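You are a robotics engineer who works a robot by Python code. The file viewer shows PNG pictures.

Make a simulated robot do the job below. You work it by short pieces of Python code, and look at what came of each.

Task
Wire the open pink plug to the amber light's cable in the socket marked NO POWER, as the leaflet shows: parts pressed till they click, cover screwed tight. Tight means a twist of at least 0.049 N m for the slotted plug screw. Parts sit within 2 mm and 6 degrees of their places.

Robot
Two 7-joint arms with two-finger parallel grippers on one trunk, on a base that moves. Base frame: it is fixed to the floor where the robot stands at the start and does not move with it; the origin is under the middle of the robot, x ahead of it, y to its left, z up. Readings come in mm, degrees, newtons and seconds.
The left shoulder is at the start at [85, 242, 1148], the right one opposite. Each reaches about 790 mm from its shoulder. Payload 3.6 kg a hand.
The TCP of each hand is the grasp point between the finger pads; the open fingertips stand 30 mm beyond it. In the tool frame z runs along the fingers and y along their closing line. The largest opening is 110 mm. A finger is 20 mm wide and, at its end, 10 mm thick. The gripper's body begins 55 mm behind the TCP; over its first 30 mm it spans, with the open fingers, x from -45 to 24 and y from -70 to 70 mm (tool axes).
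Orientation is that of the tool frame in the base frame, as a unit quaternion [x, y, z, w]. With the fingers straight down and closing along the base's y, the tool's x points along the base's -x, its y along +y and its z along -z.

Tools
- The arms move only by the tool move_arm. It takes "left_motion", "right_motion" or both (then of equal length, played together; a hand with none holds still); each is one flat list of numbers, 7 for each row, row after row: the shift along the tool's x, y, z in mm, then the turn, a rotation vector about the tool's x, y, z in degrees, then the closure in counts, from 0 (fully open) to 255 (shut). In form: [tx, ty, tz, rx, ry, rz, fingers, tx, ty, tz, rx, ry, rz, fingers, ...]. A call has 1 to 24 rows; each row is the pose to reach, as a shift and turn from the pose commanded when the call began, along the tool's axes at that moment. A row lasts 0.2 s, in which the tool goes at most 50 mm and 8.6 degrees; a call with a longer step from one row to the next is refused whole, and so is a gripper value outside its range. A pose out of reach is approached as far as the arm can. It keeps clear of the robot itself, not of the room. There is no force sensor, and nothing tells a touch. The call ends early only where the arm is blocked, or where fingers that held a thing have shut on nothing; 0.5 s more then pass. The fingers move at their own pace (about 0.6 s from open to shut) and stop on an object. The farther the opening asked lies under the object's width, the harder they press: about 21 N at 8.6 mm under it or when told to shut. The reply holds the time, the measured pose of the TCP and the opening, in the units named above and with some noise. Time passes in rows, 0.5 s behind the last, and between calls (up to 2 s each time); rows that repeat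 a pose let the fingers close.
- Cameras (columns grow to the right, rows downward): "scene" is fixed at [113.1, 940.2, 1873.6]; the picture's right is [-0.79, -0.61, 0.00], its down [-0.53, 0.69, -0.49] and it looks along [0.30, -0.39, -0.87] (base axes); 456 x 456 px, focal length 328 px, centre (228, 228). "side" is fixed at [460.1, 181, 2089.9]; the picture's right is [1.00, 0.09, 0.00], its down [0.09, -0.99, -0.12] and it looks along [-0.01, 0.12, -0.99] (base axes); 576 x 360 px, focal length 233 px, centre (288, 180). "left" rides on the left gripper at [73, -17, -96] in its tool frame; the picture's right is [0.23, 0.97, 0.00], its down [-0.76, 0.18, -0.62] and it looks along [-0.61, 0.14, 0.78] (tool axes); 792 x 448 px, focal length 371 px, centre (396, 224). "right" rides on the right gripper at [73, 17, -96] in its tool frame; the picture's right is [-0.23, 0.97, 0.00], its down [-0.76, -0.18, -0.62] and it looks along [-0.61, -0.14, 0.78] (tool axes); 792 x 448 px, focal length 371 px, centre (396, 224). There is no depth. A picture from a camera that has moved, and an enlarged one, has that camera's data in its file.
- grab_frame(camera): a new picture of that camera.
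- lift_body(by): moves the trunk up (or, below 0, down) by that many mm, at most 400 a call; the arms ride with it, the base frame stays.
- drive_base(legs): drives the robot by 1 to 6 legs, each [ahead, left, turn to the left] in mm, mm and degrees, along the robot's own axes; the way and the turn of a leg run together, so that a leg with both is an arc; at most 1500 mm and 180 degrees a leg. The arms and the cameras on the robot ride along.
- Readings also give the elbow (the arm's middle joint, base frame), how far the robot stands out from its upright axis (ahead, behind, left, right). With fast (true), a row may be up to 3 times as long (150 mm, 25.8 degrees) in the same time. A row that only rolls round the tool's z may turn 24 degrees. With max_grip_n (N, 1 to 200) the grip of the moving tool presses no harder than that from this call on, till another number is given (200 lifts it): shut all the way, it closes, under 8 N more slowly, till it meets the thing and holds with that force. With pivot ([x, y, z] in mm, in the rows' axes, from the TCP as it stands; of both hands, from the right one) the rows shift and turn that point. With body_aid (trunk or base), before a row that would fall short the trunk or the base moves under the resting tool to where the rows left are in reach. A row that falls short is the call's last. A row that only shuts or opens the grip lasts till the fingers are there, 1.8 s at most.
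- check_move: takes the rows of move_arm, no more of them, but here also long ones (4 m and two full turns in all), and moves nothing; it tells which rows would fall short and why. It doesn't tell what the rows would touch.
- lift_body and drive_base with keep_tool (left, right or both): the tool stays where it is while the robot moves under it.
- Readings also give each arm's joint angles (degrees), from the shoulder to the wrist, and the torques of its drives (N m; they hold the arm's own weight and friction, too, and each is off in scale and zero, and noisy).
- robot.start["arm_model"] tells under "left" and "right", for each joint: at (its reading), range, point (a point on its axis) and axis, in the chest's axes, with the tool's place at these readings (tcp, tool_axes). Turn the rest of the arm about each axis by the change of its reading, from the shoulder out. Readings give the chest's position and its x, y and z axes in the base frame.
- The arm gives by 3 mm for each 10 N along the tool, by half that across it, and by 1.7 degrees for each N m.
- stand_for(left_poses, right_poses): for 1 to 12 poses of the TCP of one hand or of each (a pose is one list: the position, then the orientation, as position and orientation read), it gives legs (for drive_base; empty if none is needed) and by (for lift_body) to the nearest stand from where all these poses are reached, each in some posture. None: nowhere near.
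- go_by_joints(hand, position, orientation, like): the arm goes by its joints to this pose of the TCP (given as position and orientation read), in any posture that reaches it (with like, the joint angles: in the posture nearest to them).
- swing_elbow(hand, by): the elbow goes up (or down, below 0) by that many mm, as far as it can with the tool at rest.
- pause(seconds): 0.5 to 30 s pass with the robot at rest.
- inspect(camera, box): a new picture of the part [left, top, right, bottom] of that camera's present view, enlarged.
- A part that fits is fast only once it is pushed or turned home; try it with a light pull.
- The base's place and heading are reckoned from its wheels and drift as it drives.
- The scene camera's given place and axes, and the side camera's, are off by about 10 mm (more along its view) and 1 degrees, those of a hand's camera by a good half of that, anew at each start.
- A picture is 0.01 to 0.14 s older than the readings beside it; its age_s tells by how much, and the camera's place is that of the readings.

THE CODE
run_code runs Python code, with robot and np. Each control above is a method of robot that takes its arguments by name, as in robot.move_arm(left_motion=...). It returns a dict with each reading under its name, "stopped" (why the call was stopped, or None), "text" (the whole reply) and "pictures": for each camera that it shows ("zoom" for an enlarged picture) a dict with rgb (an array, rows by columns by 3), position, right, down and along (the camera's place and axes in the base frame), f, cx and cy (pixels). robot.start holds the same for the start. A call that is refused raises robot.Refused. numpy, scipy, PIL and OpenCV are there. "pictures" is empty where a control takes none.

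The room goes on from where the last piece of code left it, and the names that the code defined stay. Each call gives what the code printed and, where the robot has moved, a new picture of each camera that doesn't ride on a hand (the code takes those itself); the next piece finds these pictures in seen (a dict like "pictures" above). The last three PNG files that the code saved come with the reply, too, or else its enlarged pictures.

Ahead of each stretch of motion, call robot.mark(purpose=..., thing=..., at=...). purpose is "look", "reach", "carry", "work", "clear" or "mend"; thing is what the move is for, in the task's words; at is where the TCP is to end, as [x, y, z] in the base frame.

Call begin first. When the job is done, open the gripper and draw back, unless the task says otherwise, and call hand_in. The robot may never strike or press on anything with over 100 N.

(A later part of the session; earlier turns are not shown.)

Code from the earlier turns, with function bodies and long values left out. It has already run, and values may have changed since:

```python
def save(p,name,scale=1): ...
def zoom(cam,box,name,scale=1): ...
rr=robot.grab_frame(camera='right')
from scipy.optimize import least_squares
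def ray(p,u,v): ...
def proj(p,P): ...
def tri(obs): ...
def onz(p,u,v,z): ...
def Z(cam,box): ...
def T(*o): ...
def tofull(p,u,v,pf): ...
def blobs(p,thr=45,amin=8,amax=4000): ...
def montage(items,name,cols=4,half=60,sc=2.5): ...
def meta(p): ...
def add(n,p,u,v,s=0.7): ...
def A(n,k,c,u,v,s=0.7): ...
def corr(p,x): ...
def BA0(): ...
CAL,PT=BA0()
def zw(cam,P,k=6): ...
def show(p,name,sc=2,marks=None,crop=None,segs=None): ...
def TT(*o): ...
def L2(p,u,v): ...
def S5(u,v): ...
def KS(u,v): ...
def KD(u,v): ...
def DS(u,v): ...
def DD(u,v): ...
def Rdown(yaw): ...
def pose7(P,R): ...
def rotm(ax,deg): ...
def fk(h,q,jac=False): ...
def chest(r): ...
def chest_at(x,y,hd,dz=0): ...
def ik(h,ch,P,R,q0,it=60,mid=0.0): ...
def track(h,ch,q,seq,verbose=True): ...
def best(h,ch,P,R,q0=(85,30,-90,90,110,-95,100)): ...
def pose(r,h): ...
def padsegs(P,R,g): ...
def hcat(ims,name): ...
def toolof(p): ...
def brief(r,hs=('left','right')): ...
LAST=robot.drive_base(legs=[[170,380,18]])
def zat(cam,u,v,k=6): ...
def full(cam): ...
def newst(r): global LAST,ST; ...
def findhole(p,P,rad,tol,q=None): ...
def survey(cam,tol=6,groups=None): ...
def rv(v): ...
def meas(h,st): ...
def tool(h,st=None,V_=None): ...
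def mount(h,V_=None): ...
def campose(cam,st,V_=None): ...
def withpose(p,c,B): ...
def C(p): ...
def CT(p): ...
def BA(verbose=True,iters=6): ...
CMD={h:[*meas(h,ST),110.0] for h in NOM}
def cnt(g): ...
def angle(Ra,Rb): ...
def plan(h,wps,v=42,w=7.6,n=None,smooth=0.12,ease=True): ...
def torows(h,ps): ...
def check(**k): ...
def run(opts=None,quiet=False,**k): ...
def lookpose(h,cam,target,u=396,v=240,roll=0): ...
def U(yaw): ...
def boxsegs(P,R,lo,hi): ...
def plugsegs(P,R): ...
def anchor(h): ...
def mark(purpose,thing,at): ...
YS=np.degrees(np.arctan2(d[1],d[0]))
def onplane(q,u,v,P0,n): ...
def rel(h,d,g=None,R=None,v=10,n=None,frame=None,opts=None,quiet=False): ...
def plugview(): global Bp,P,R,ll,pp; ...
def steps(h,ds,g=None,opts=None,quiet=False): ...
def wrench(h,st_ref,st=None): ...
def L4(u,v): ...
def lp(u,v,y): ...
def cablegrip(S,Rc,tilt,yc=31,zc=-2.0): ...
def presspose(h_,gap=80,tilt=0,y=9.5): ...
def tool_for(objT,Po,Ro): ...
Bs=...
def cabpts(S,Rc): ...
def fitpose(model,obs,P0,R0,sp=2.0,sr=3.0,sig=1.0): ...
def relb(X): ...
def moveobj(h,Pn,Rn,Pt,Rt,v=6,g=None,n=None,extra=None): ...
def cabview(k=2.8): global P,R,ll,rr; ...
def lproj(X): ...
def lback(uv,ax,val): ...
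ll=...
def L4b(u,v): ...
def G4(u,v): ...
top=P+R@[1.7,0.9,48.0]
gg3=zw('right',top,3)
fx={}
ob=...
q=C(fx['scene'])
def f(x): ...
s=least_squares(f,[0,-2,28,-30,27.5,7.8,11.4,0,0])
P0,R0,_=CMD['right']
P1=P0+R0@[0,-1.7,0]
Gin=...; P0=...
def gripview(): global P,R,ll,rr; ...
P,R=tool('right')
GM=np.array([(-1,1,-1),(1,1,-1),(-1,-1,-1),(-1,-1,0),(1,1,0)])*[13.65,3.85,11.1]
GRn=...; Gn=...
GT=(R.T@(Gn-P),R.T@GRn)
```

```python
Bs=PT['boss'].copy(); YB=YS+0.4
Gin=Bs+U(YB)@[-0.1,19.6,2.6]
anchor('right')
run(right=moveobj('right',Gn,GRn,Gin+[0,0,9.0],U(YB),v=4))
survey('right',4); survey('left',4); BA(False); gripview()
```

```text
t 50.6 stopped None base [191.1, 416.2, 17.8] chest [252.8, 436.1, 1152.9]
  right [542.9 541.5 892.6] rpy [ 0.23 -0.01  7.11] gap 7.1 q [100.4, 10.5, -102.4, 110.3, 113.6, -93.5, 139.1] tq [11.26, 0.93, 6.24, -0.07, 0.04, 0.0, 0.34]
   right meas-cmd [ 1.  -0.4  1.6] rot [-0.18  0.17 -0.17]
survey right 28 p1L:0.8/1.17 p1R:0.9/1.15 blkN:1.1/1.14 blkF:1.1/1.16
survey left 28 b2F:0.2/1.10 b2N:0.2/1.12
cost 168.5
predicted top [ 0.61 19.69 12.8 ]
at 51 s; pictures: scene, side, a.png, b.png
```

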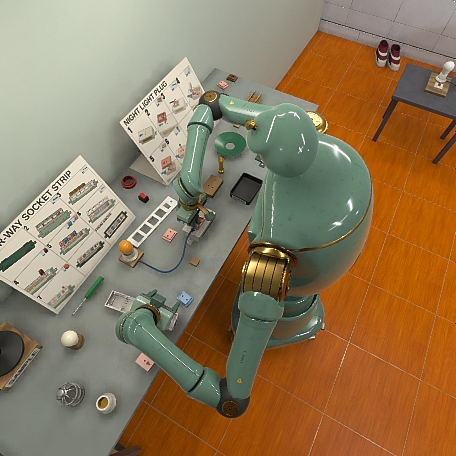

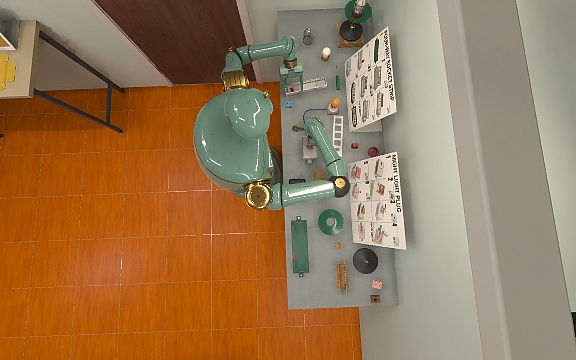

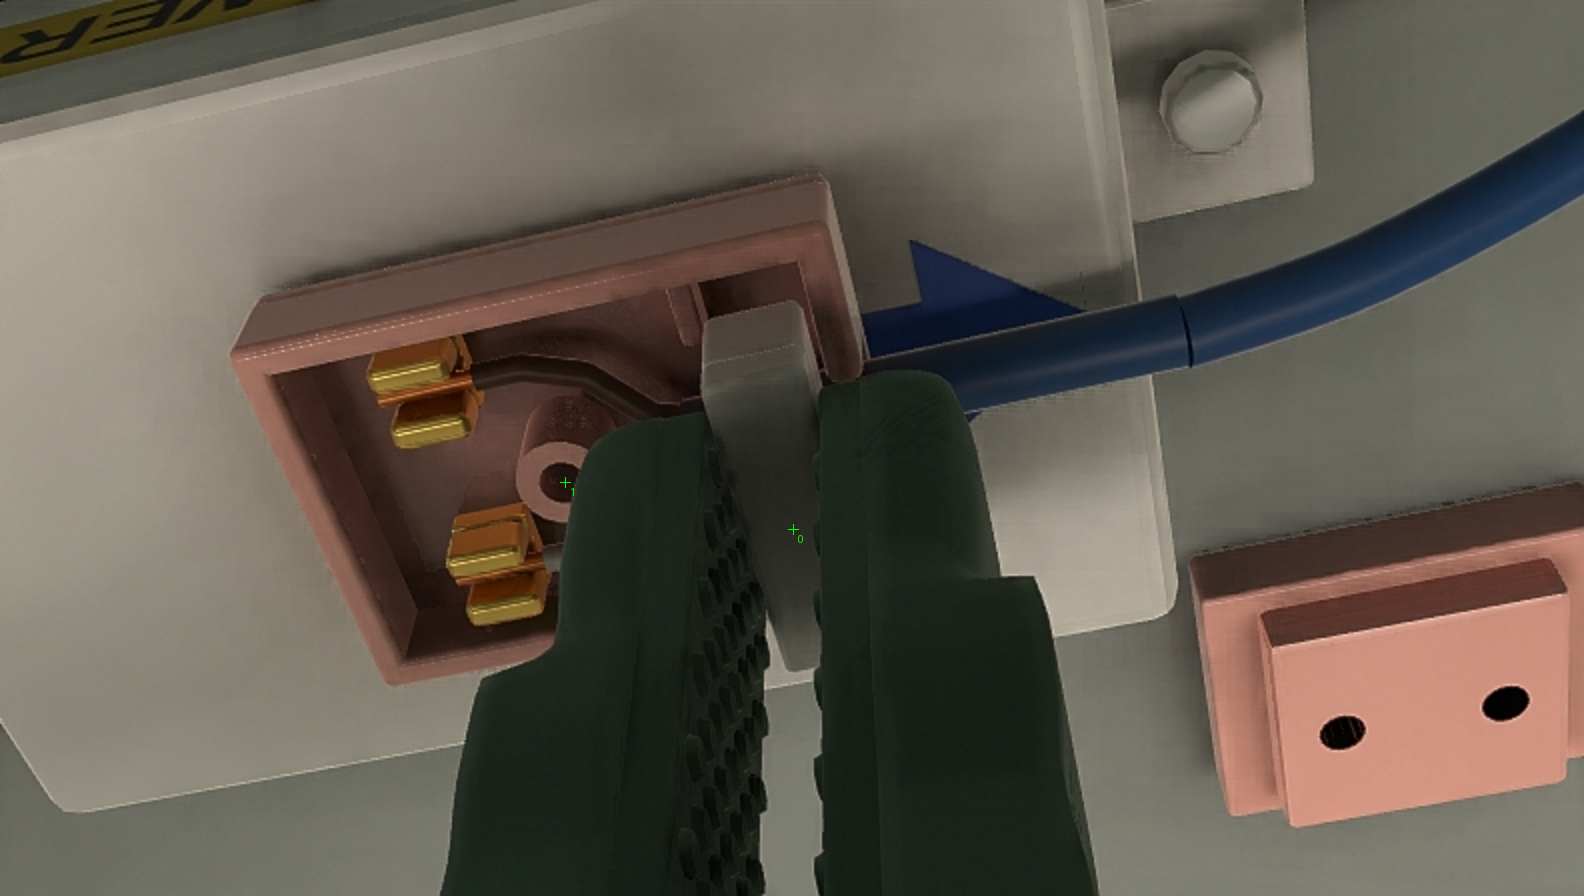

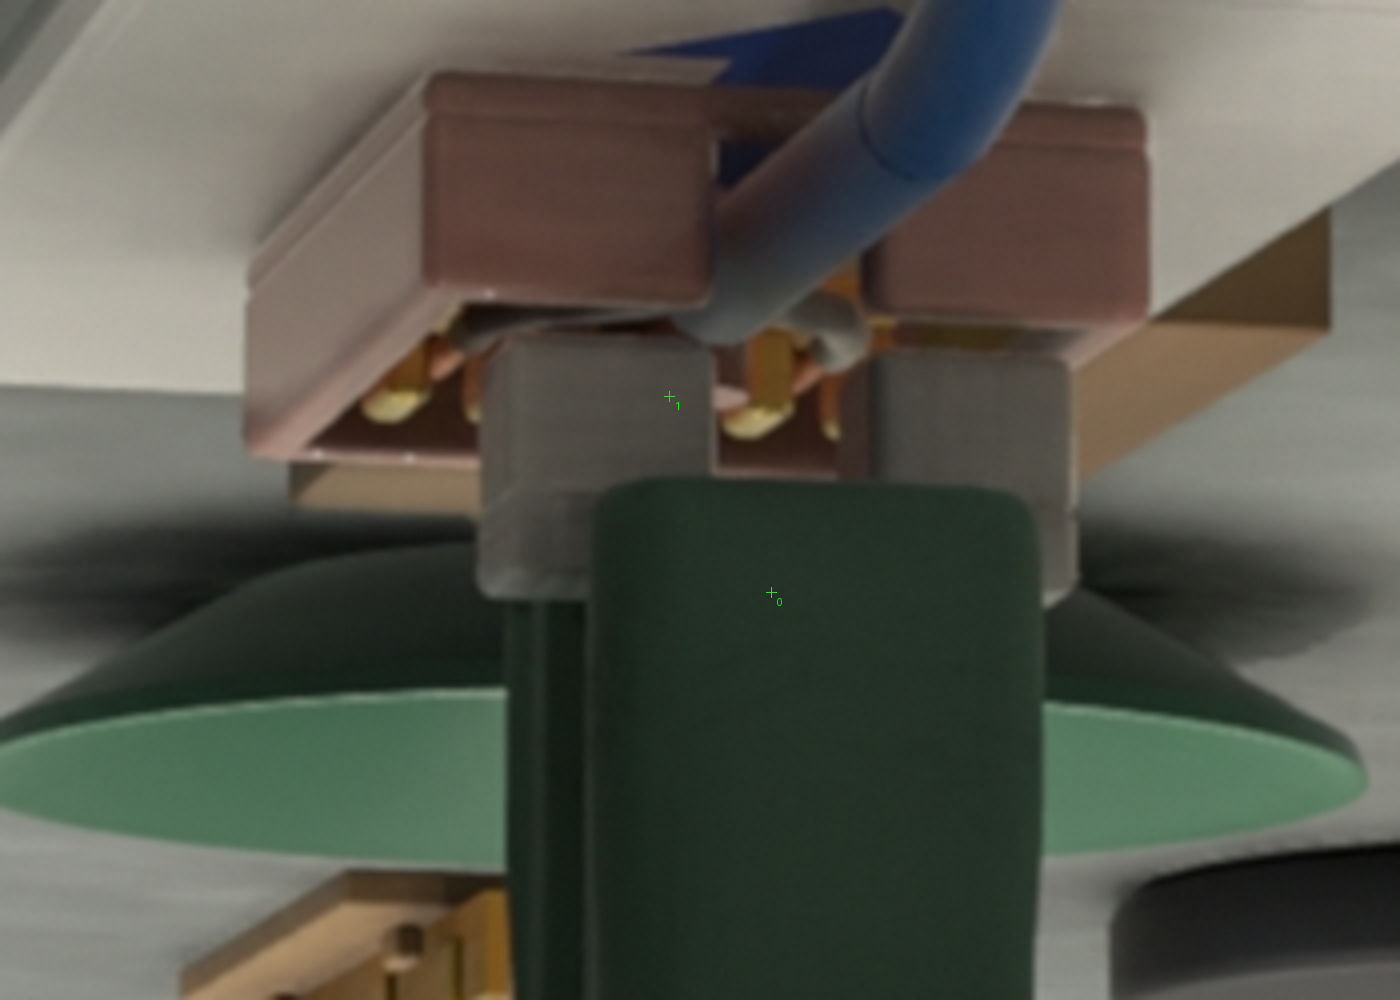

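```python
mark('work','cord grip',Gin+[0,0,27.8])
steps('right',[(-1.1,0,-1),(-1.1,0,-3),(-1.1,0,-6),(-1.1,0,-9),(-1.1,0,-11.5),(-1.1,0,-13.5)])
print('force',wrench('right',[27,28]))
survey('right',4); survey('left',4); BA(False); gripview()
```

```text
t 51.9 stopped None base [191.1, 416.1, 17.8] chest [252.0, 434.7, 1152.0]
  right [542.5 544.2 882.5] rpy [ 0.32 -0.36  6.99] gap 7.1 q [99.2, 10.3, -103.2, 110.1, 111.5, -92.8, 139.2] tq [8.31, 0.32, 3.52, -0.94, -0.46, 0.28, 0.4]
   right meas-cmd [1.8 0.9 4.8] rot [-0.02 -0.18 -0.24]
force [  1.    4.2 -13.4]
survey right 29 p1L:0.1/1.16 p1R:0.1/1.15 blkN:1.0/1.13 blkF:0.9/1.16
survey left 29 b2F:0.2/1.10 b2N:0.2/1.11
cost 171.1
predicted top [ 0.24 20.03  3.36]
at 52 s; pictures: scene, side, a.png, b.png
```

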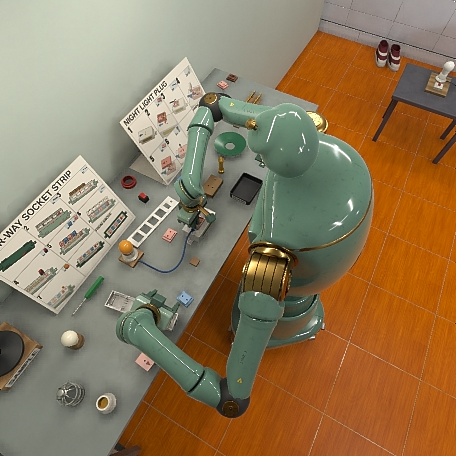

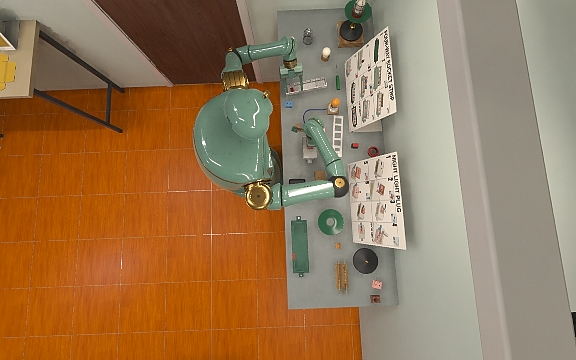

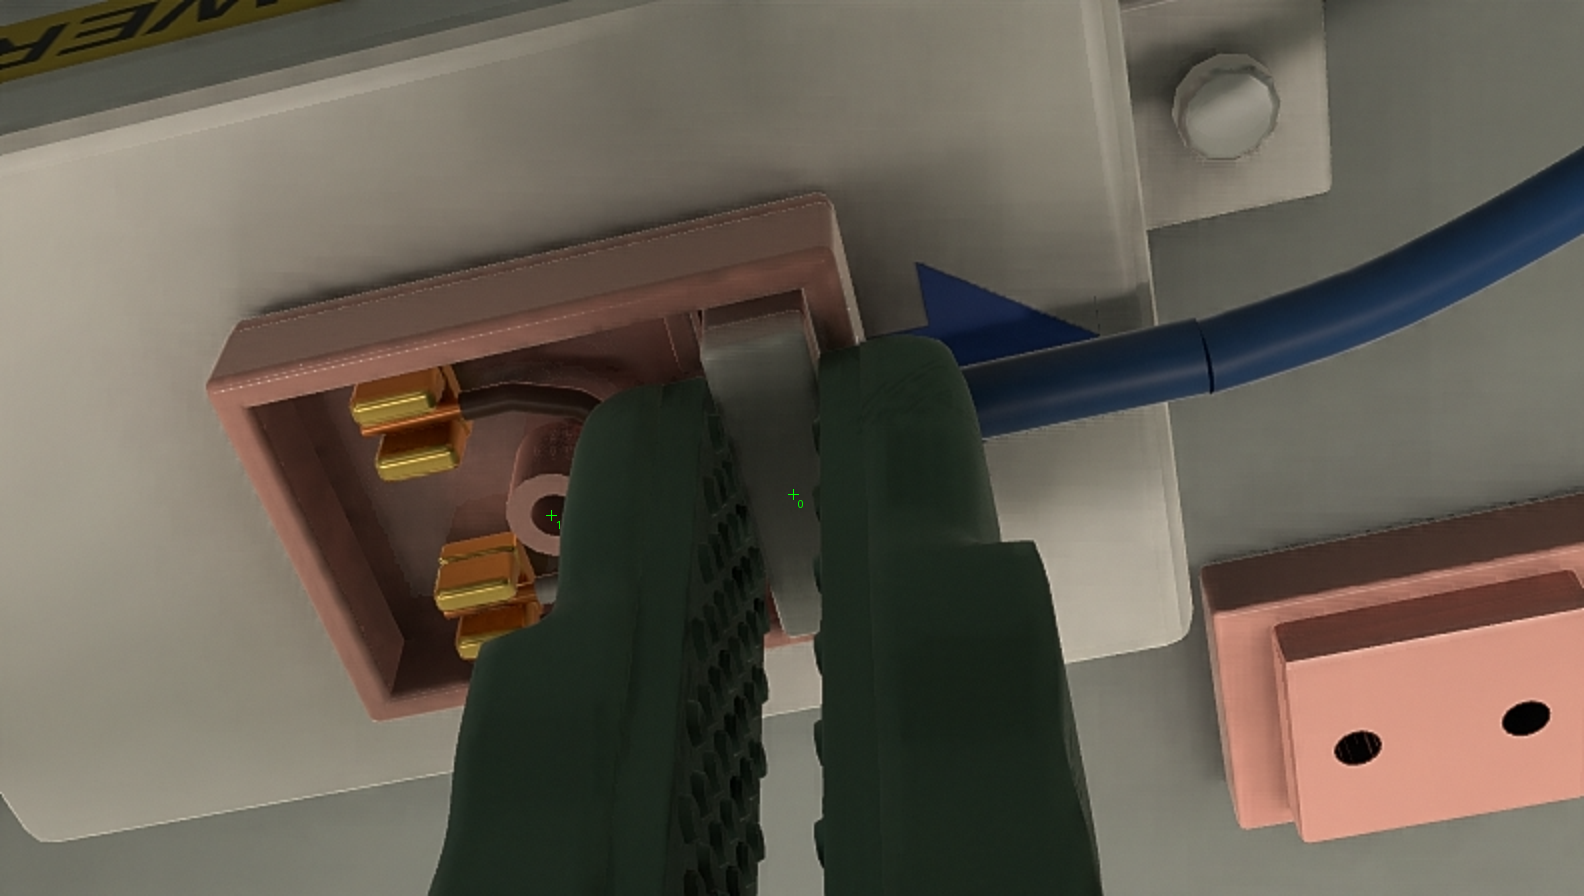

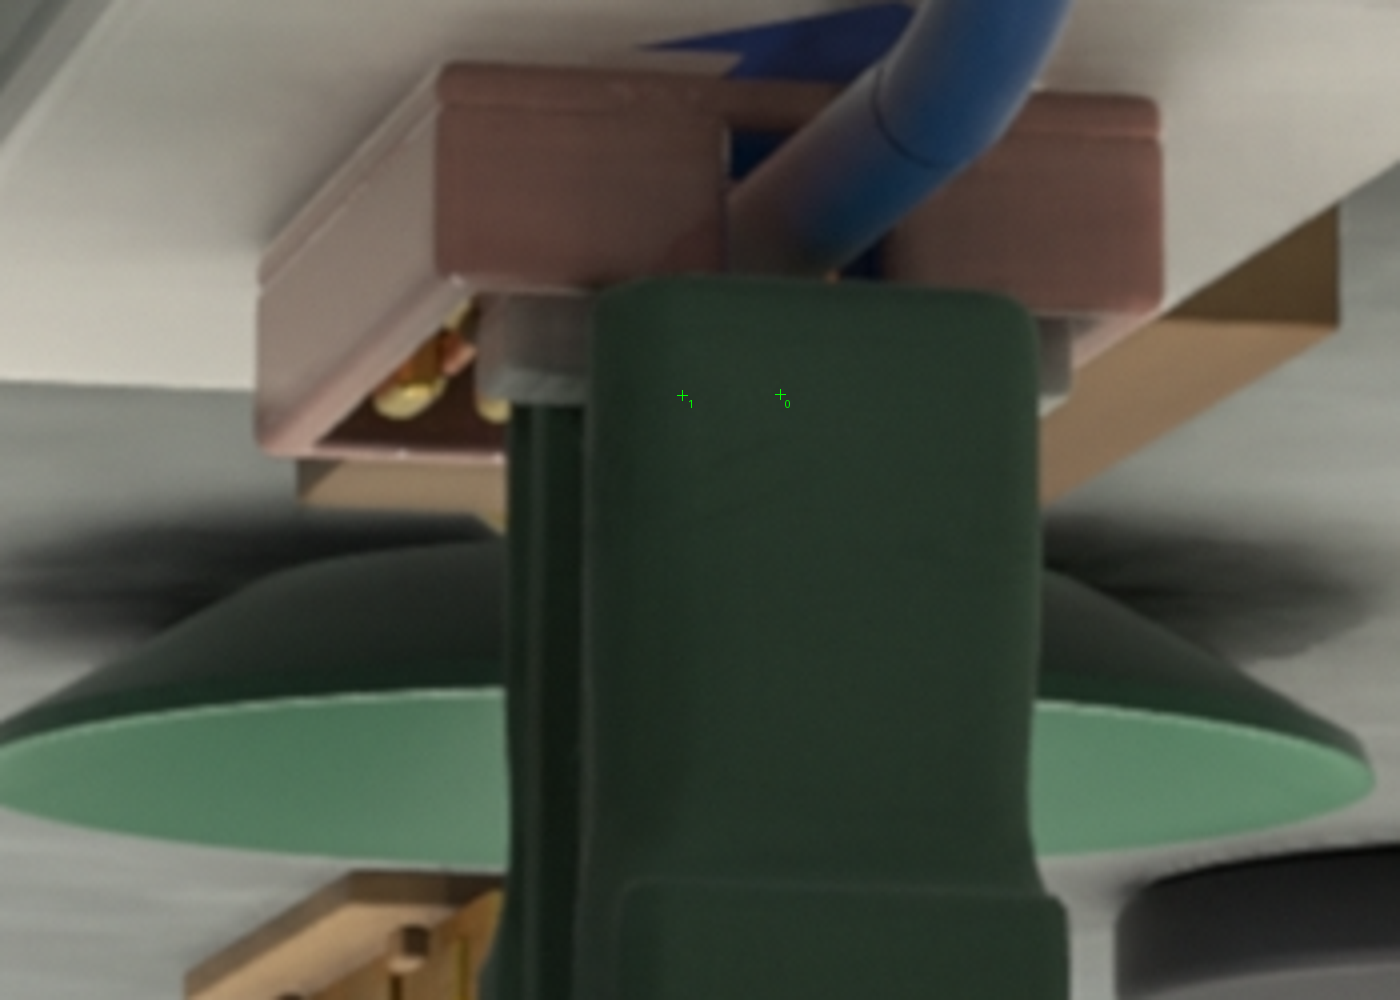

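```python
steps('right',[(0.3,0,2.2),(0.4,0,4.4),(0.4,0,6.3)])
print('force',wrench('right',[27,28]))
survey('right',4); survey('left',4); BA(False); gripview()
```

```text
t 52.8 stopped None base [191.1, 416.2, 17.8] chest [252.1, 435.7, 1151.7]
  right [541.9 544.4 884.5] rpy [ 0.09 -0.35  7.11] gap 7.2 q [99.6, 10.3, -103.1, 110.2, 112.0, -92.9, 139.2] tq [11.54, -0.24, 6.7, -0.09, -0.13, 0.03, 0.37]
   right meas-cmd [1.5 1.4 0.6] rot [-0.13 -0.14 -0.2 ]
force [ 0.3  1.4 -0.6]
survey right 30 p1L:0.6/1.16 p1R:0.6/1.15 blkN:0.9/1.14 blkF:0.9/1.16
survey left 30 b2F:0.2/1.10 b2N:0.2/1.12
cost 173.0
predicted top [ 0.49 20.16  5.09]
at 53 s; pictures: scene, side, a.png, b.png
```

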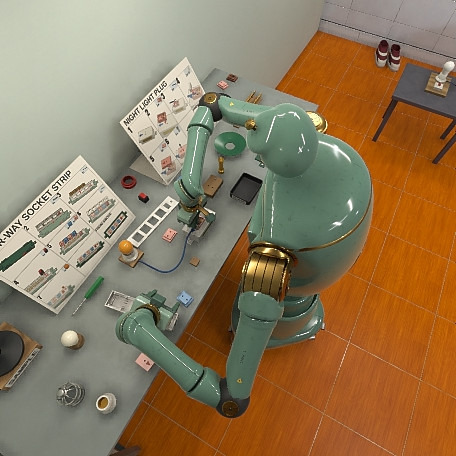

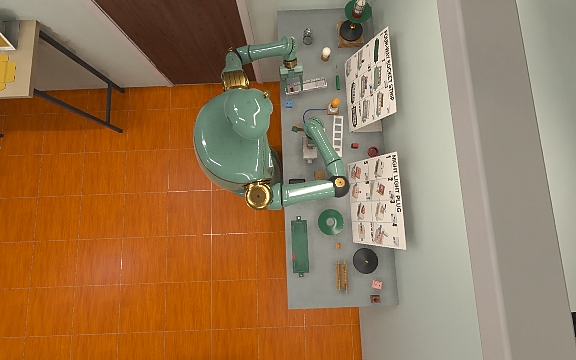

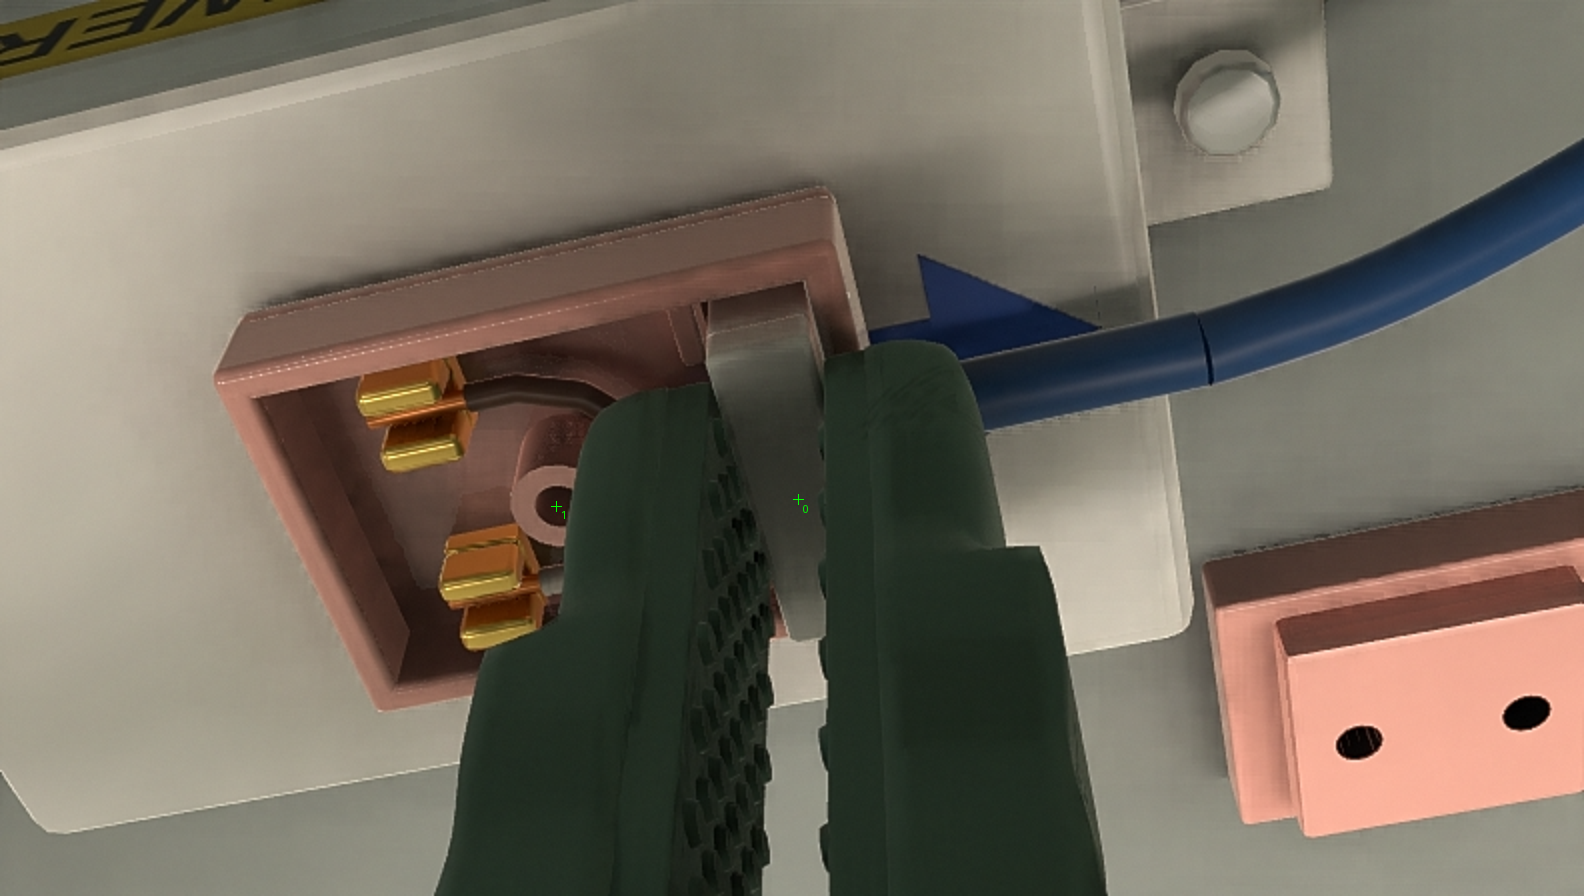

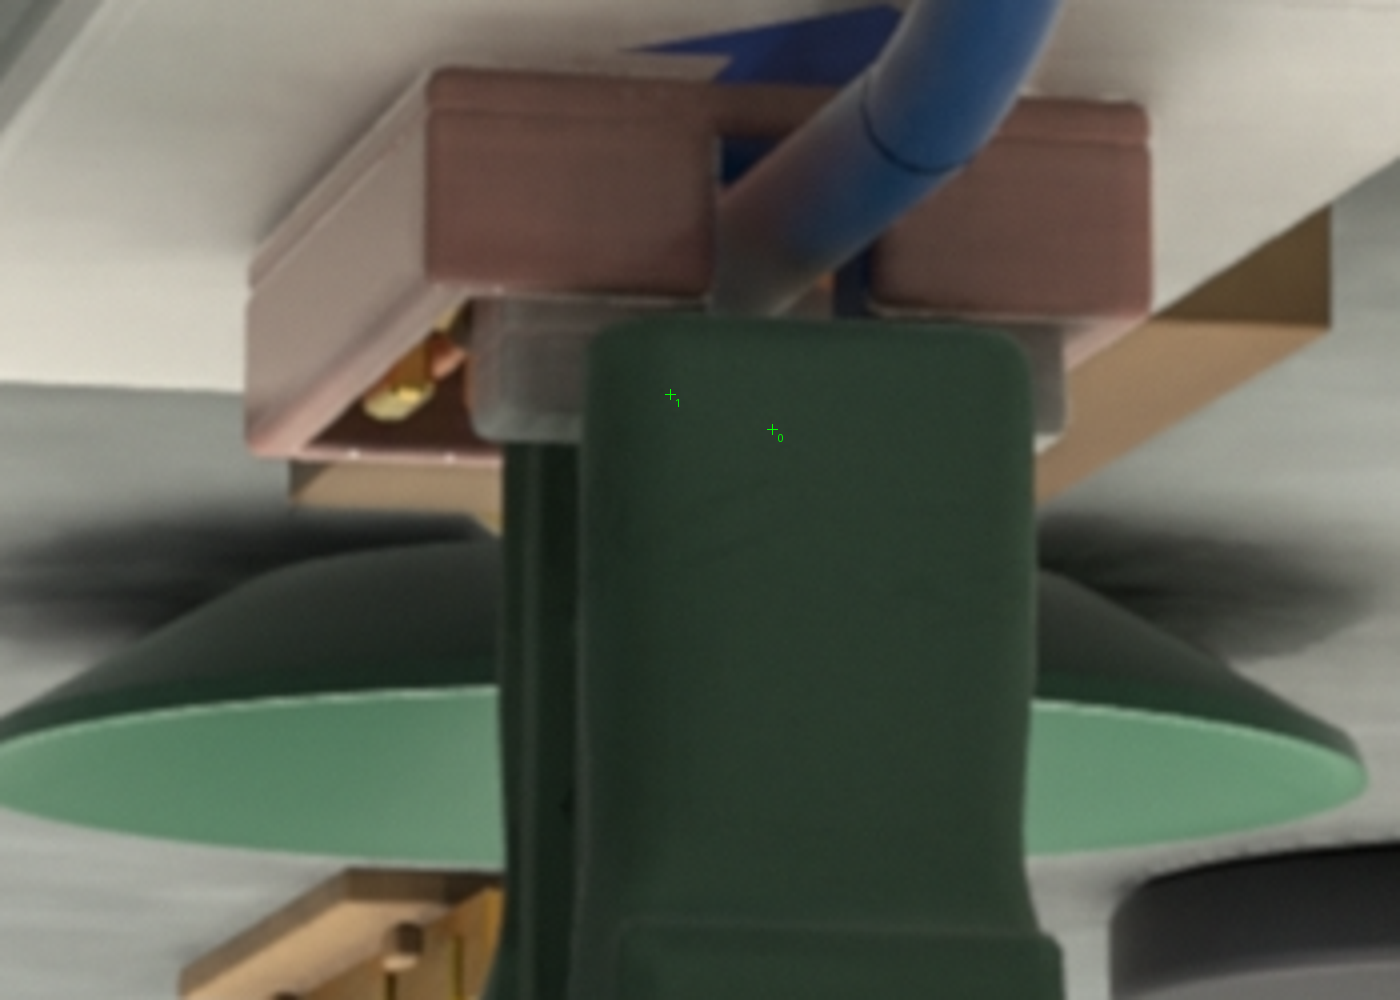

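```python
mark('work','cord grip',Gin+[0,0,27.8])
steps('right',[(-0.2,-0.2,4),(-0.4,-0.4,9),(-0.7,-0.5,9),(-0.8,-0.5,5),(-0.8,-0.5,1),(-0.8,-0.5,-2.4)])
print('force',wrench('right',[27,28]))
survey('right',4); survey('left',4); BA(False); gripview()
```

```text
t 54.3 stopped None base [191.1, 416.2, 17.8] chest [252.0, 435.4, 1151.8]
  right [543.  543.8 882.8] rpy [ 0.21 -0.36  7.11] gap 7.2 q [99.6, 10.3, -103.4, 110.3, 111.6, -92.6, 139.2] tq [10.93, 0.71, 5.61, -0.06, -0.1, 0.08, 0.34]
   right meas-cmd [2.7 1.1 1.4] rot [-0.05 -0.13 -0.23]
force [ 0.3  1.  -3.4]
survey right 31 p1L:0.7/1.15 p1R:0.7/1.15 blkN:1.3/1.12 blkF:1.2/1.16
survey left 31 b2F:0.2/1.10 b2N:0.2/1.11
cost 177.7
predicted top [ 0.11 19.61  3.59]
at 54 s; pictures: scene, side, a.png, b.png
```

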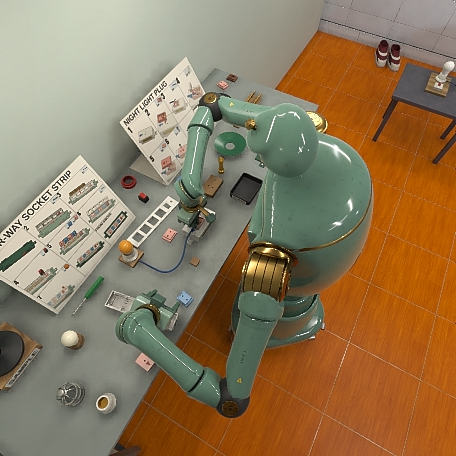

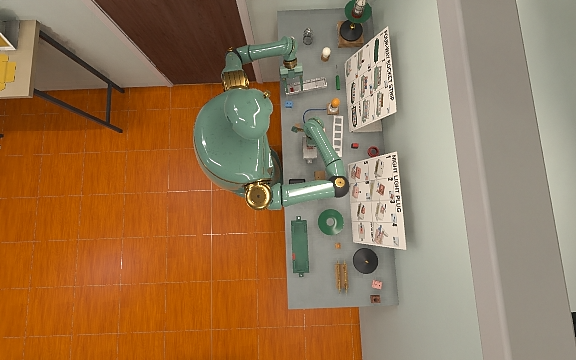

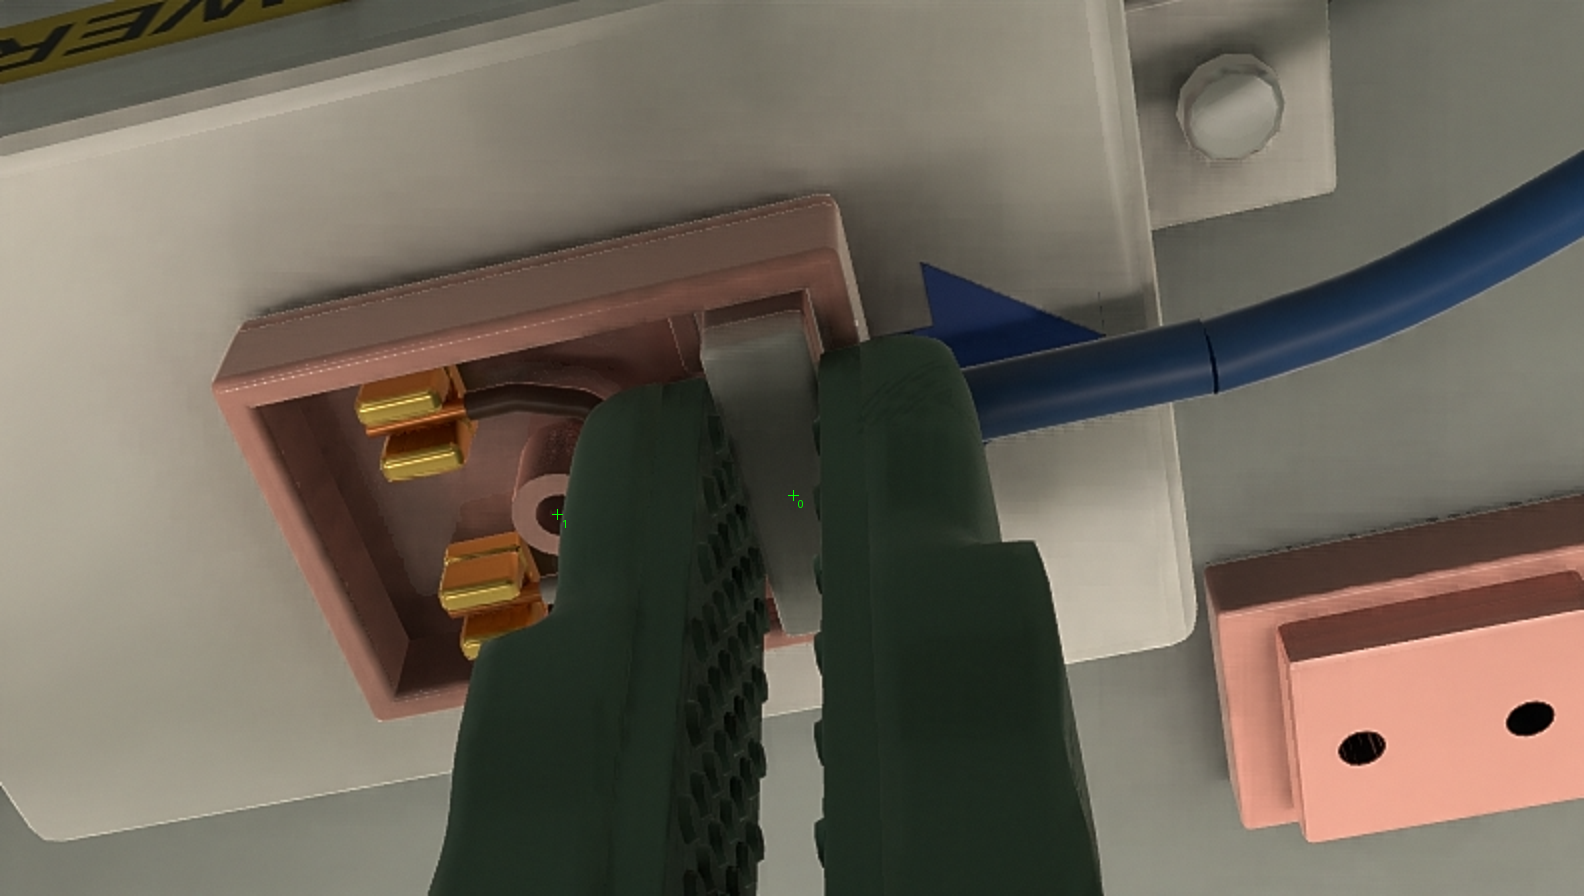

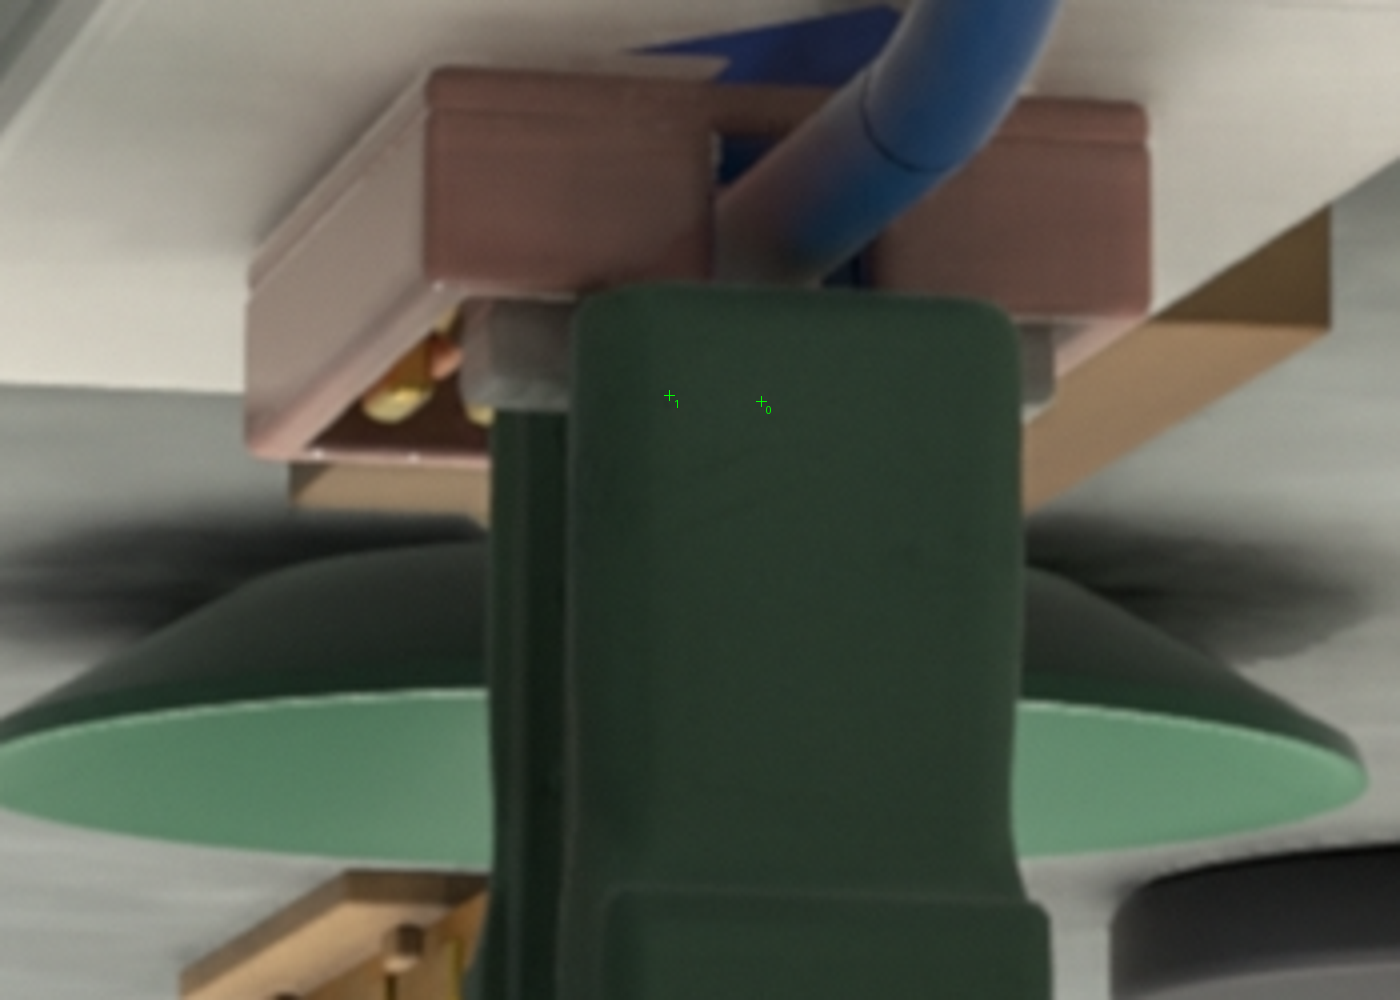

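```python
P0,R0,_=CMD['right']
run(right=[(P0+[0,0,0.8],R0,14),(P0+[0,0,2],R0,14),(P0+[0,0,9],R0,14),(P0+[0,0,10],R0,14),(P0+[0,0,10],R0,0)])
survey('right',4); survey('left',4); BA(False); GT=(np.array([-0.78,0,30]),GT[1]); gripview(); llA=ll
```

```text
t 56.0 stopped None base [191.1, 416.2, 17.8] chest [252.1, 435.7, 1151.8]
  right [541.5 543.1 891.5] rpy [ 0.21 -0.36  7.11] gap 0.0 q [100.8, 10.4, -102.9, 110.7, 113.0, -92.9, 139.3] tq [11.92, 0.19, 6.77, 0.21, 0.01, -0.03, 0.37]
   right meas-cmd [1.6 1.  0.2] rot [-0.08 -0.15 -0.27]
survey right 32 p1L:0.1/1.16 p1R:0.1/1.16 blkN:0.5/1.15 blkF:0.5/1.18 boss:0.3/1.12
survey left 32 b2F:0.2/1.11 b2N:0.2/1.12
cost 180.7
predicted top [ 0.3  19.71  9.85]
at 56 s; pictures: scene, side, a.png, b.png
```

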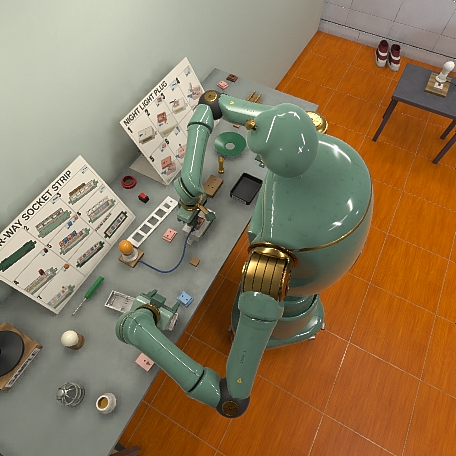

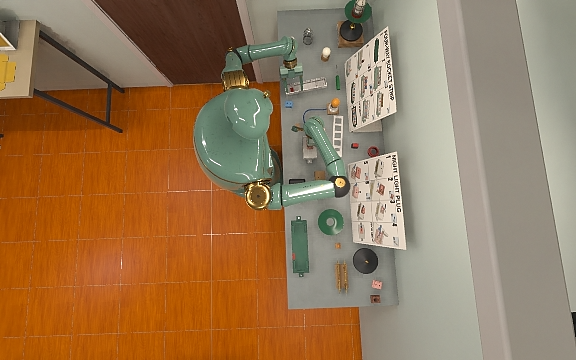

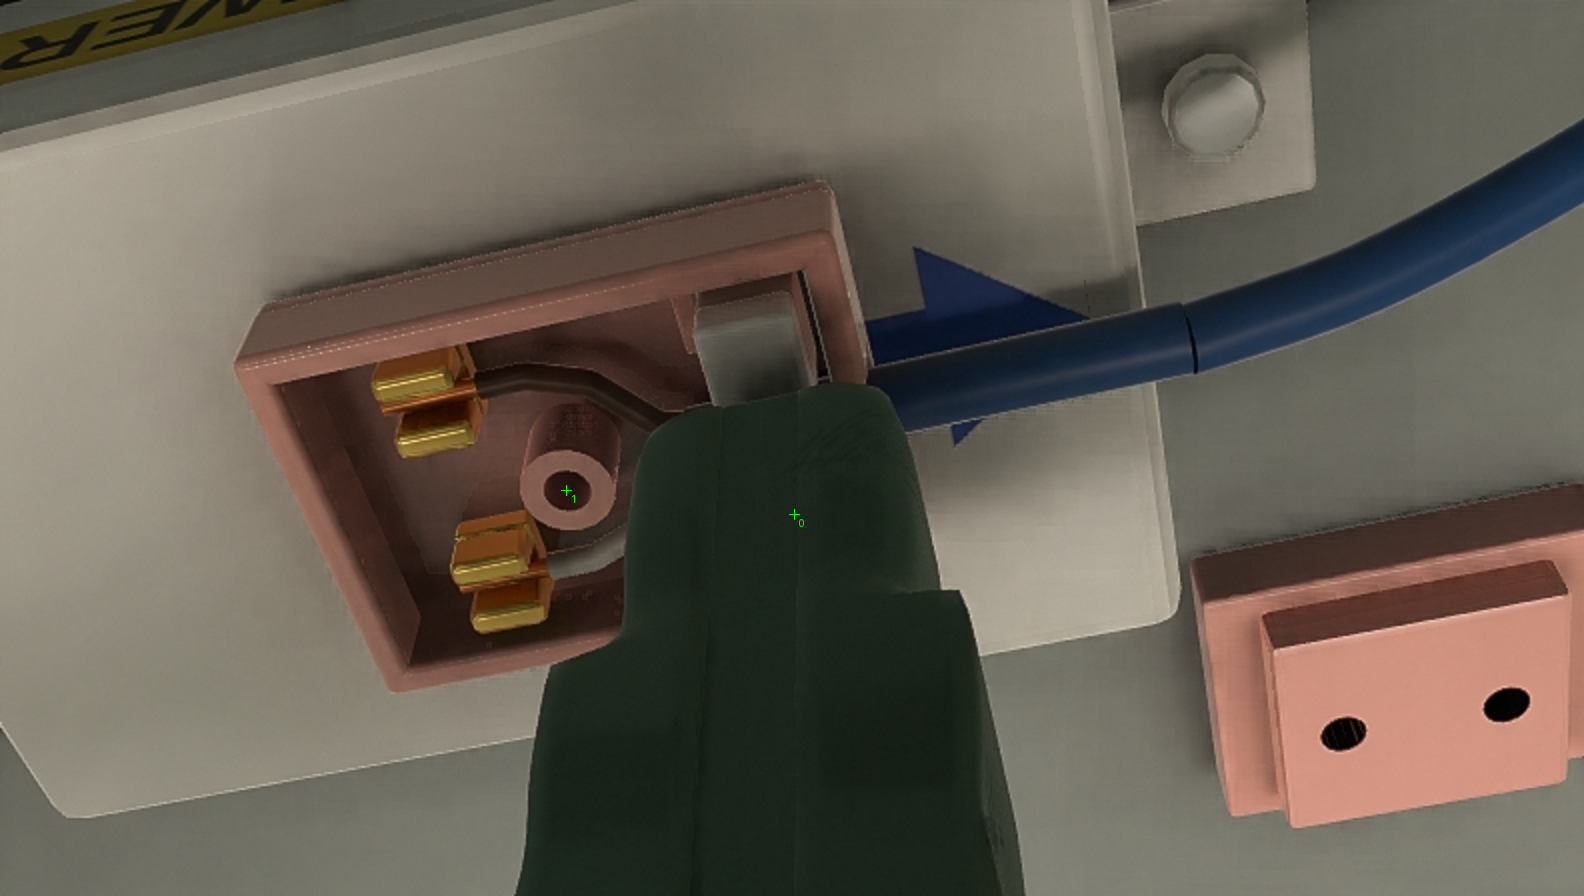

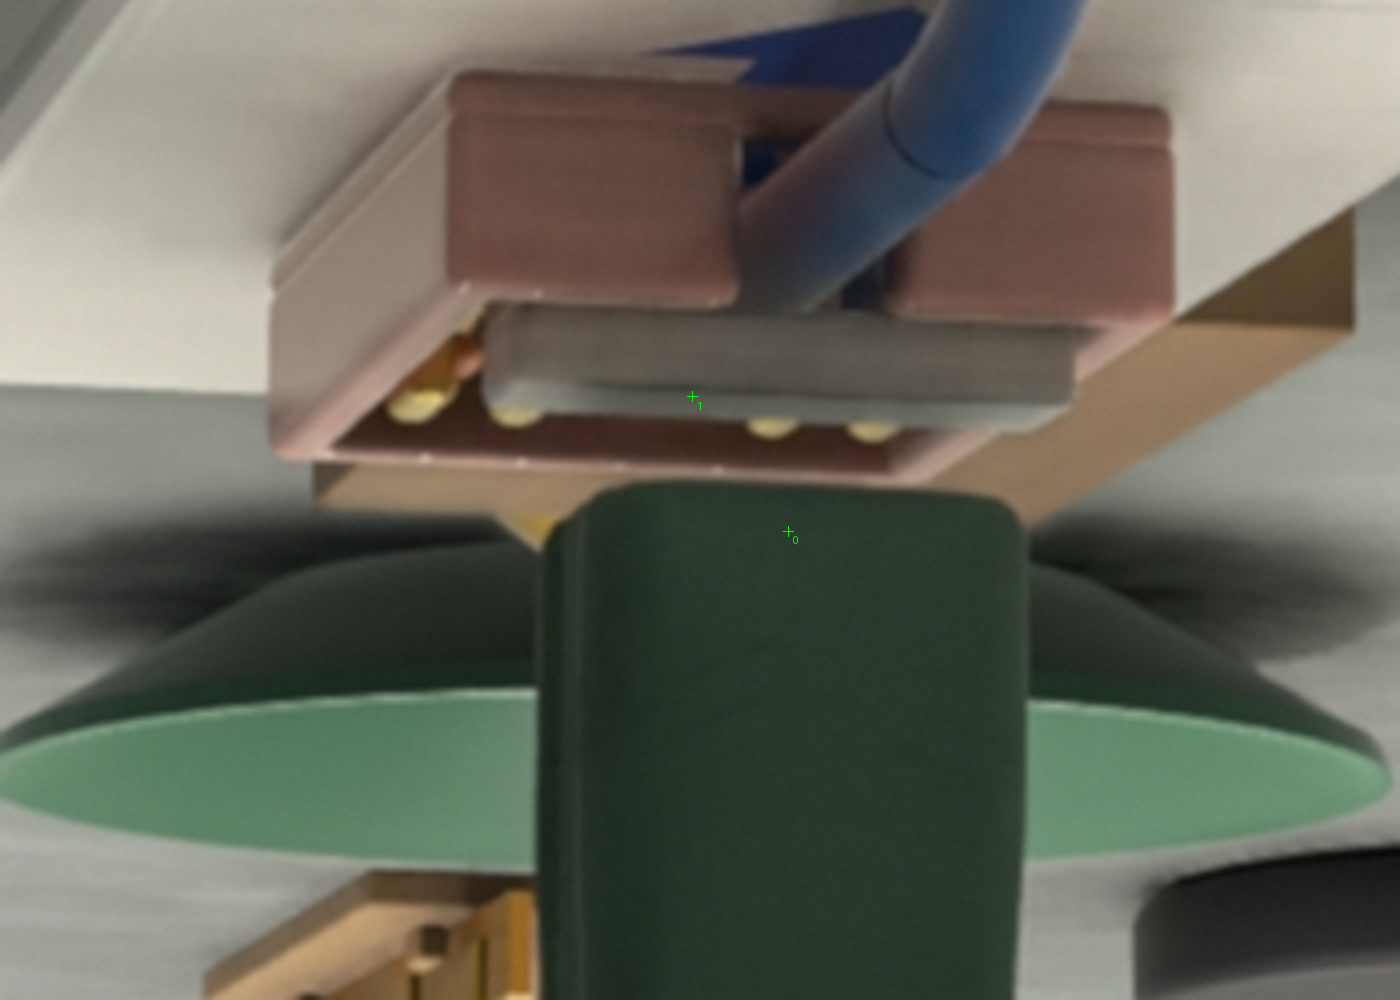

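```python
steps('right',[(0.3,0,-3.5),(0.3,-0.2,-7),(0.3,-0.4,-10),(0.3,-0.6,-13),(0.3,-0.8,-15.8)])
print('force',wrench('right',[27,28,32]))
survey('right',4); survey('left',4); BA(False); gripview()
```

```text
t 57.2 stopped None base [191.2, 416.1, 17.8] chest [249.1, 434.8, 1153.1]
  right [541.6 543.3 886.7] rpy [ 0.65 -0.61  7.11] gap 0.0 q [100.0, 10.3, -103.3, 110.4, 111.6, -92.4, 139.2] tq [1.71, -1.57, -2.69, -0.12, 0.38, 0.71, 0.35]
   right meas-cmd [ 0.9  2.1 11.2] rot [ 0.36 -0.44 -0.16]
force [ -3.    3.3 -33.4]
survey right 33 p1L:0.7/1.18 p1R:0.6/1.17 blkN:0.5/1.14 blkF:0.5/1.17 boss:0.5/1.12
survey left 33 b2F:0.1/1.10 b2N:0.2/1.11
cost 184.1
predicted top [ 0.67 20.04  4.93]
at 57 s; pictures: scene, side, a.png, b.png
```

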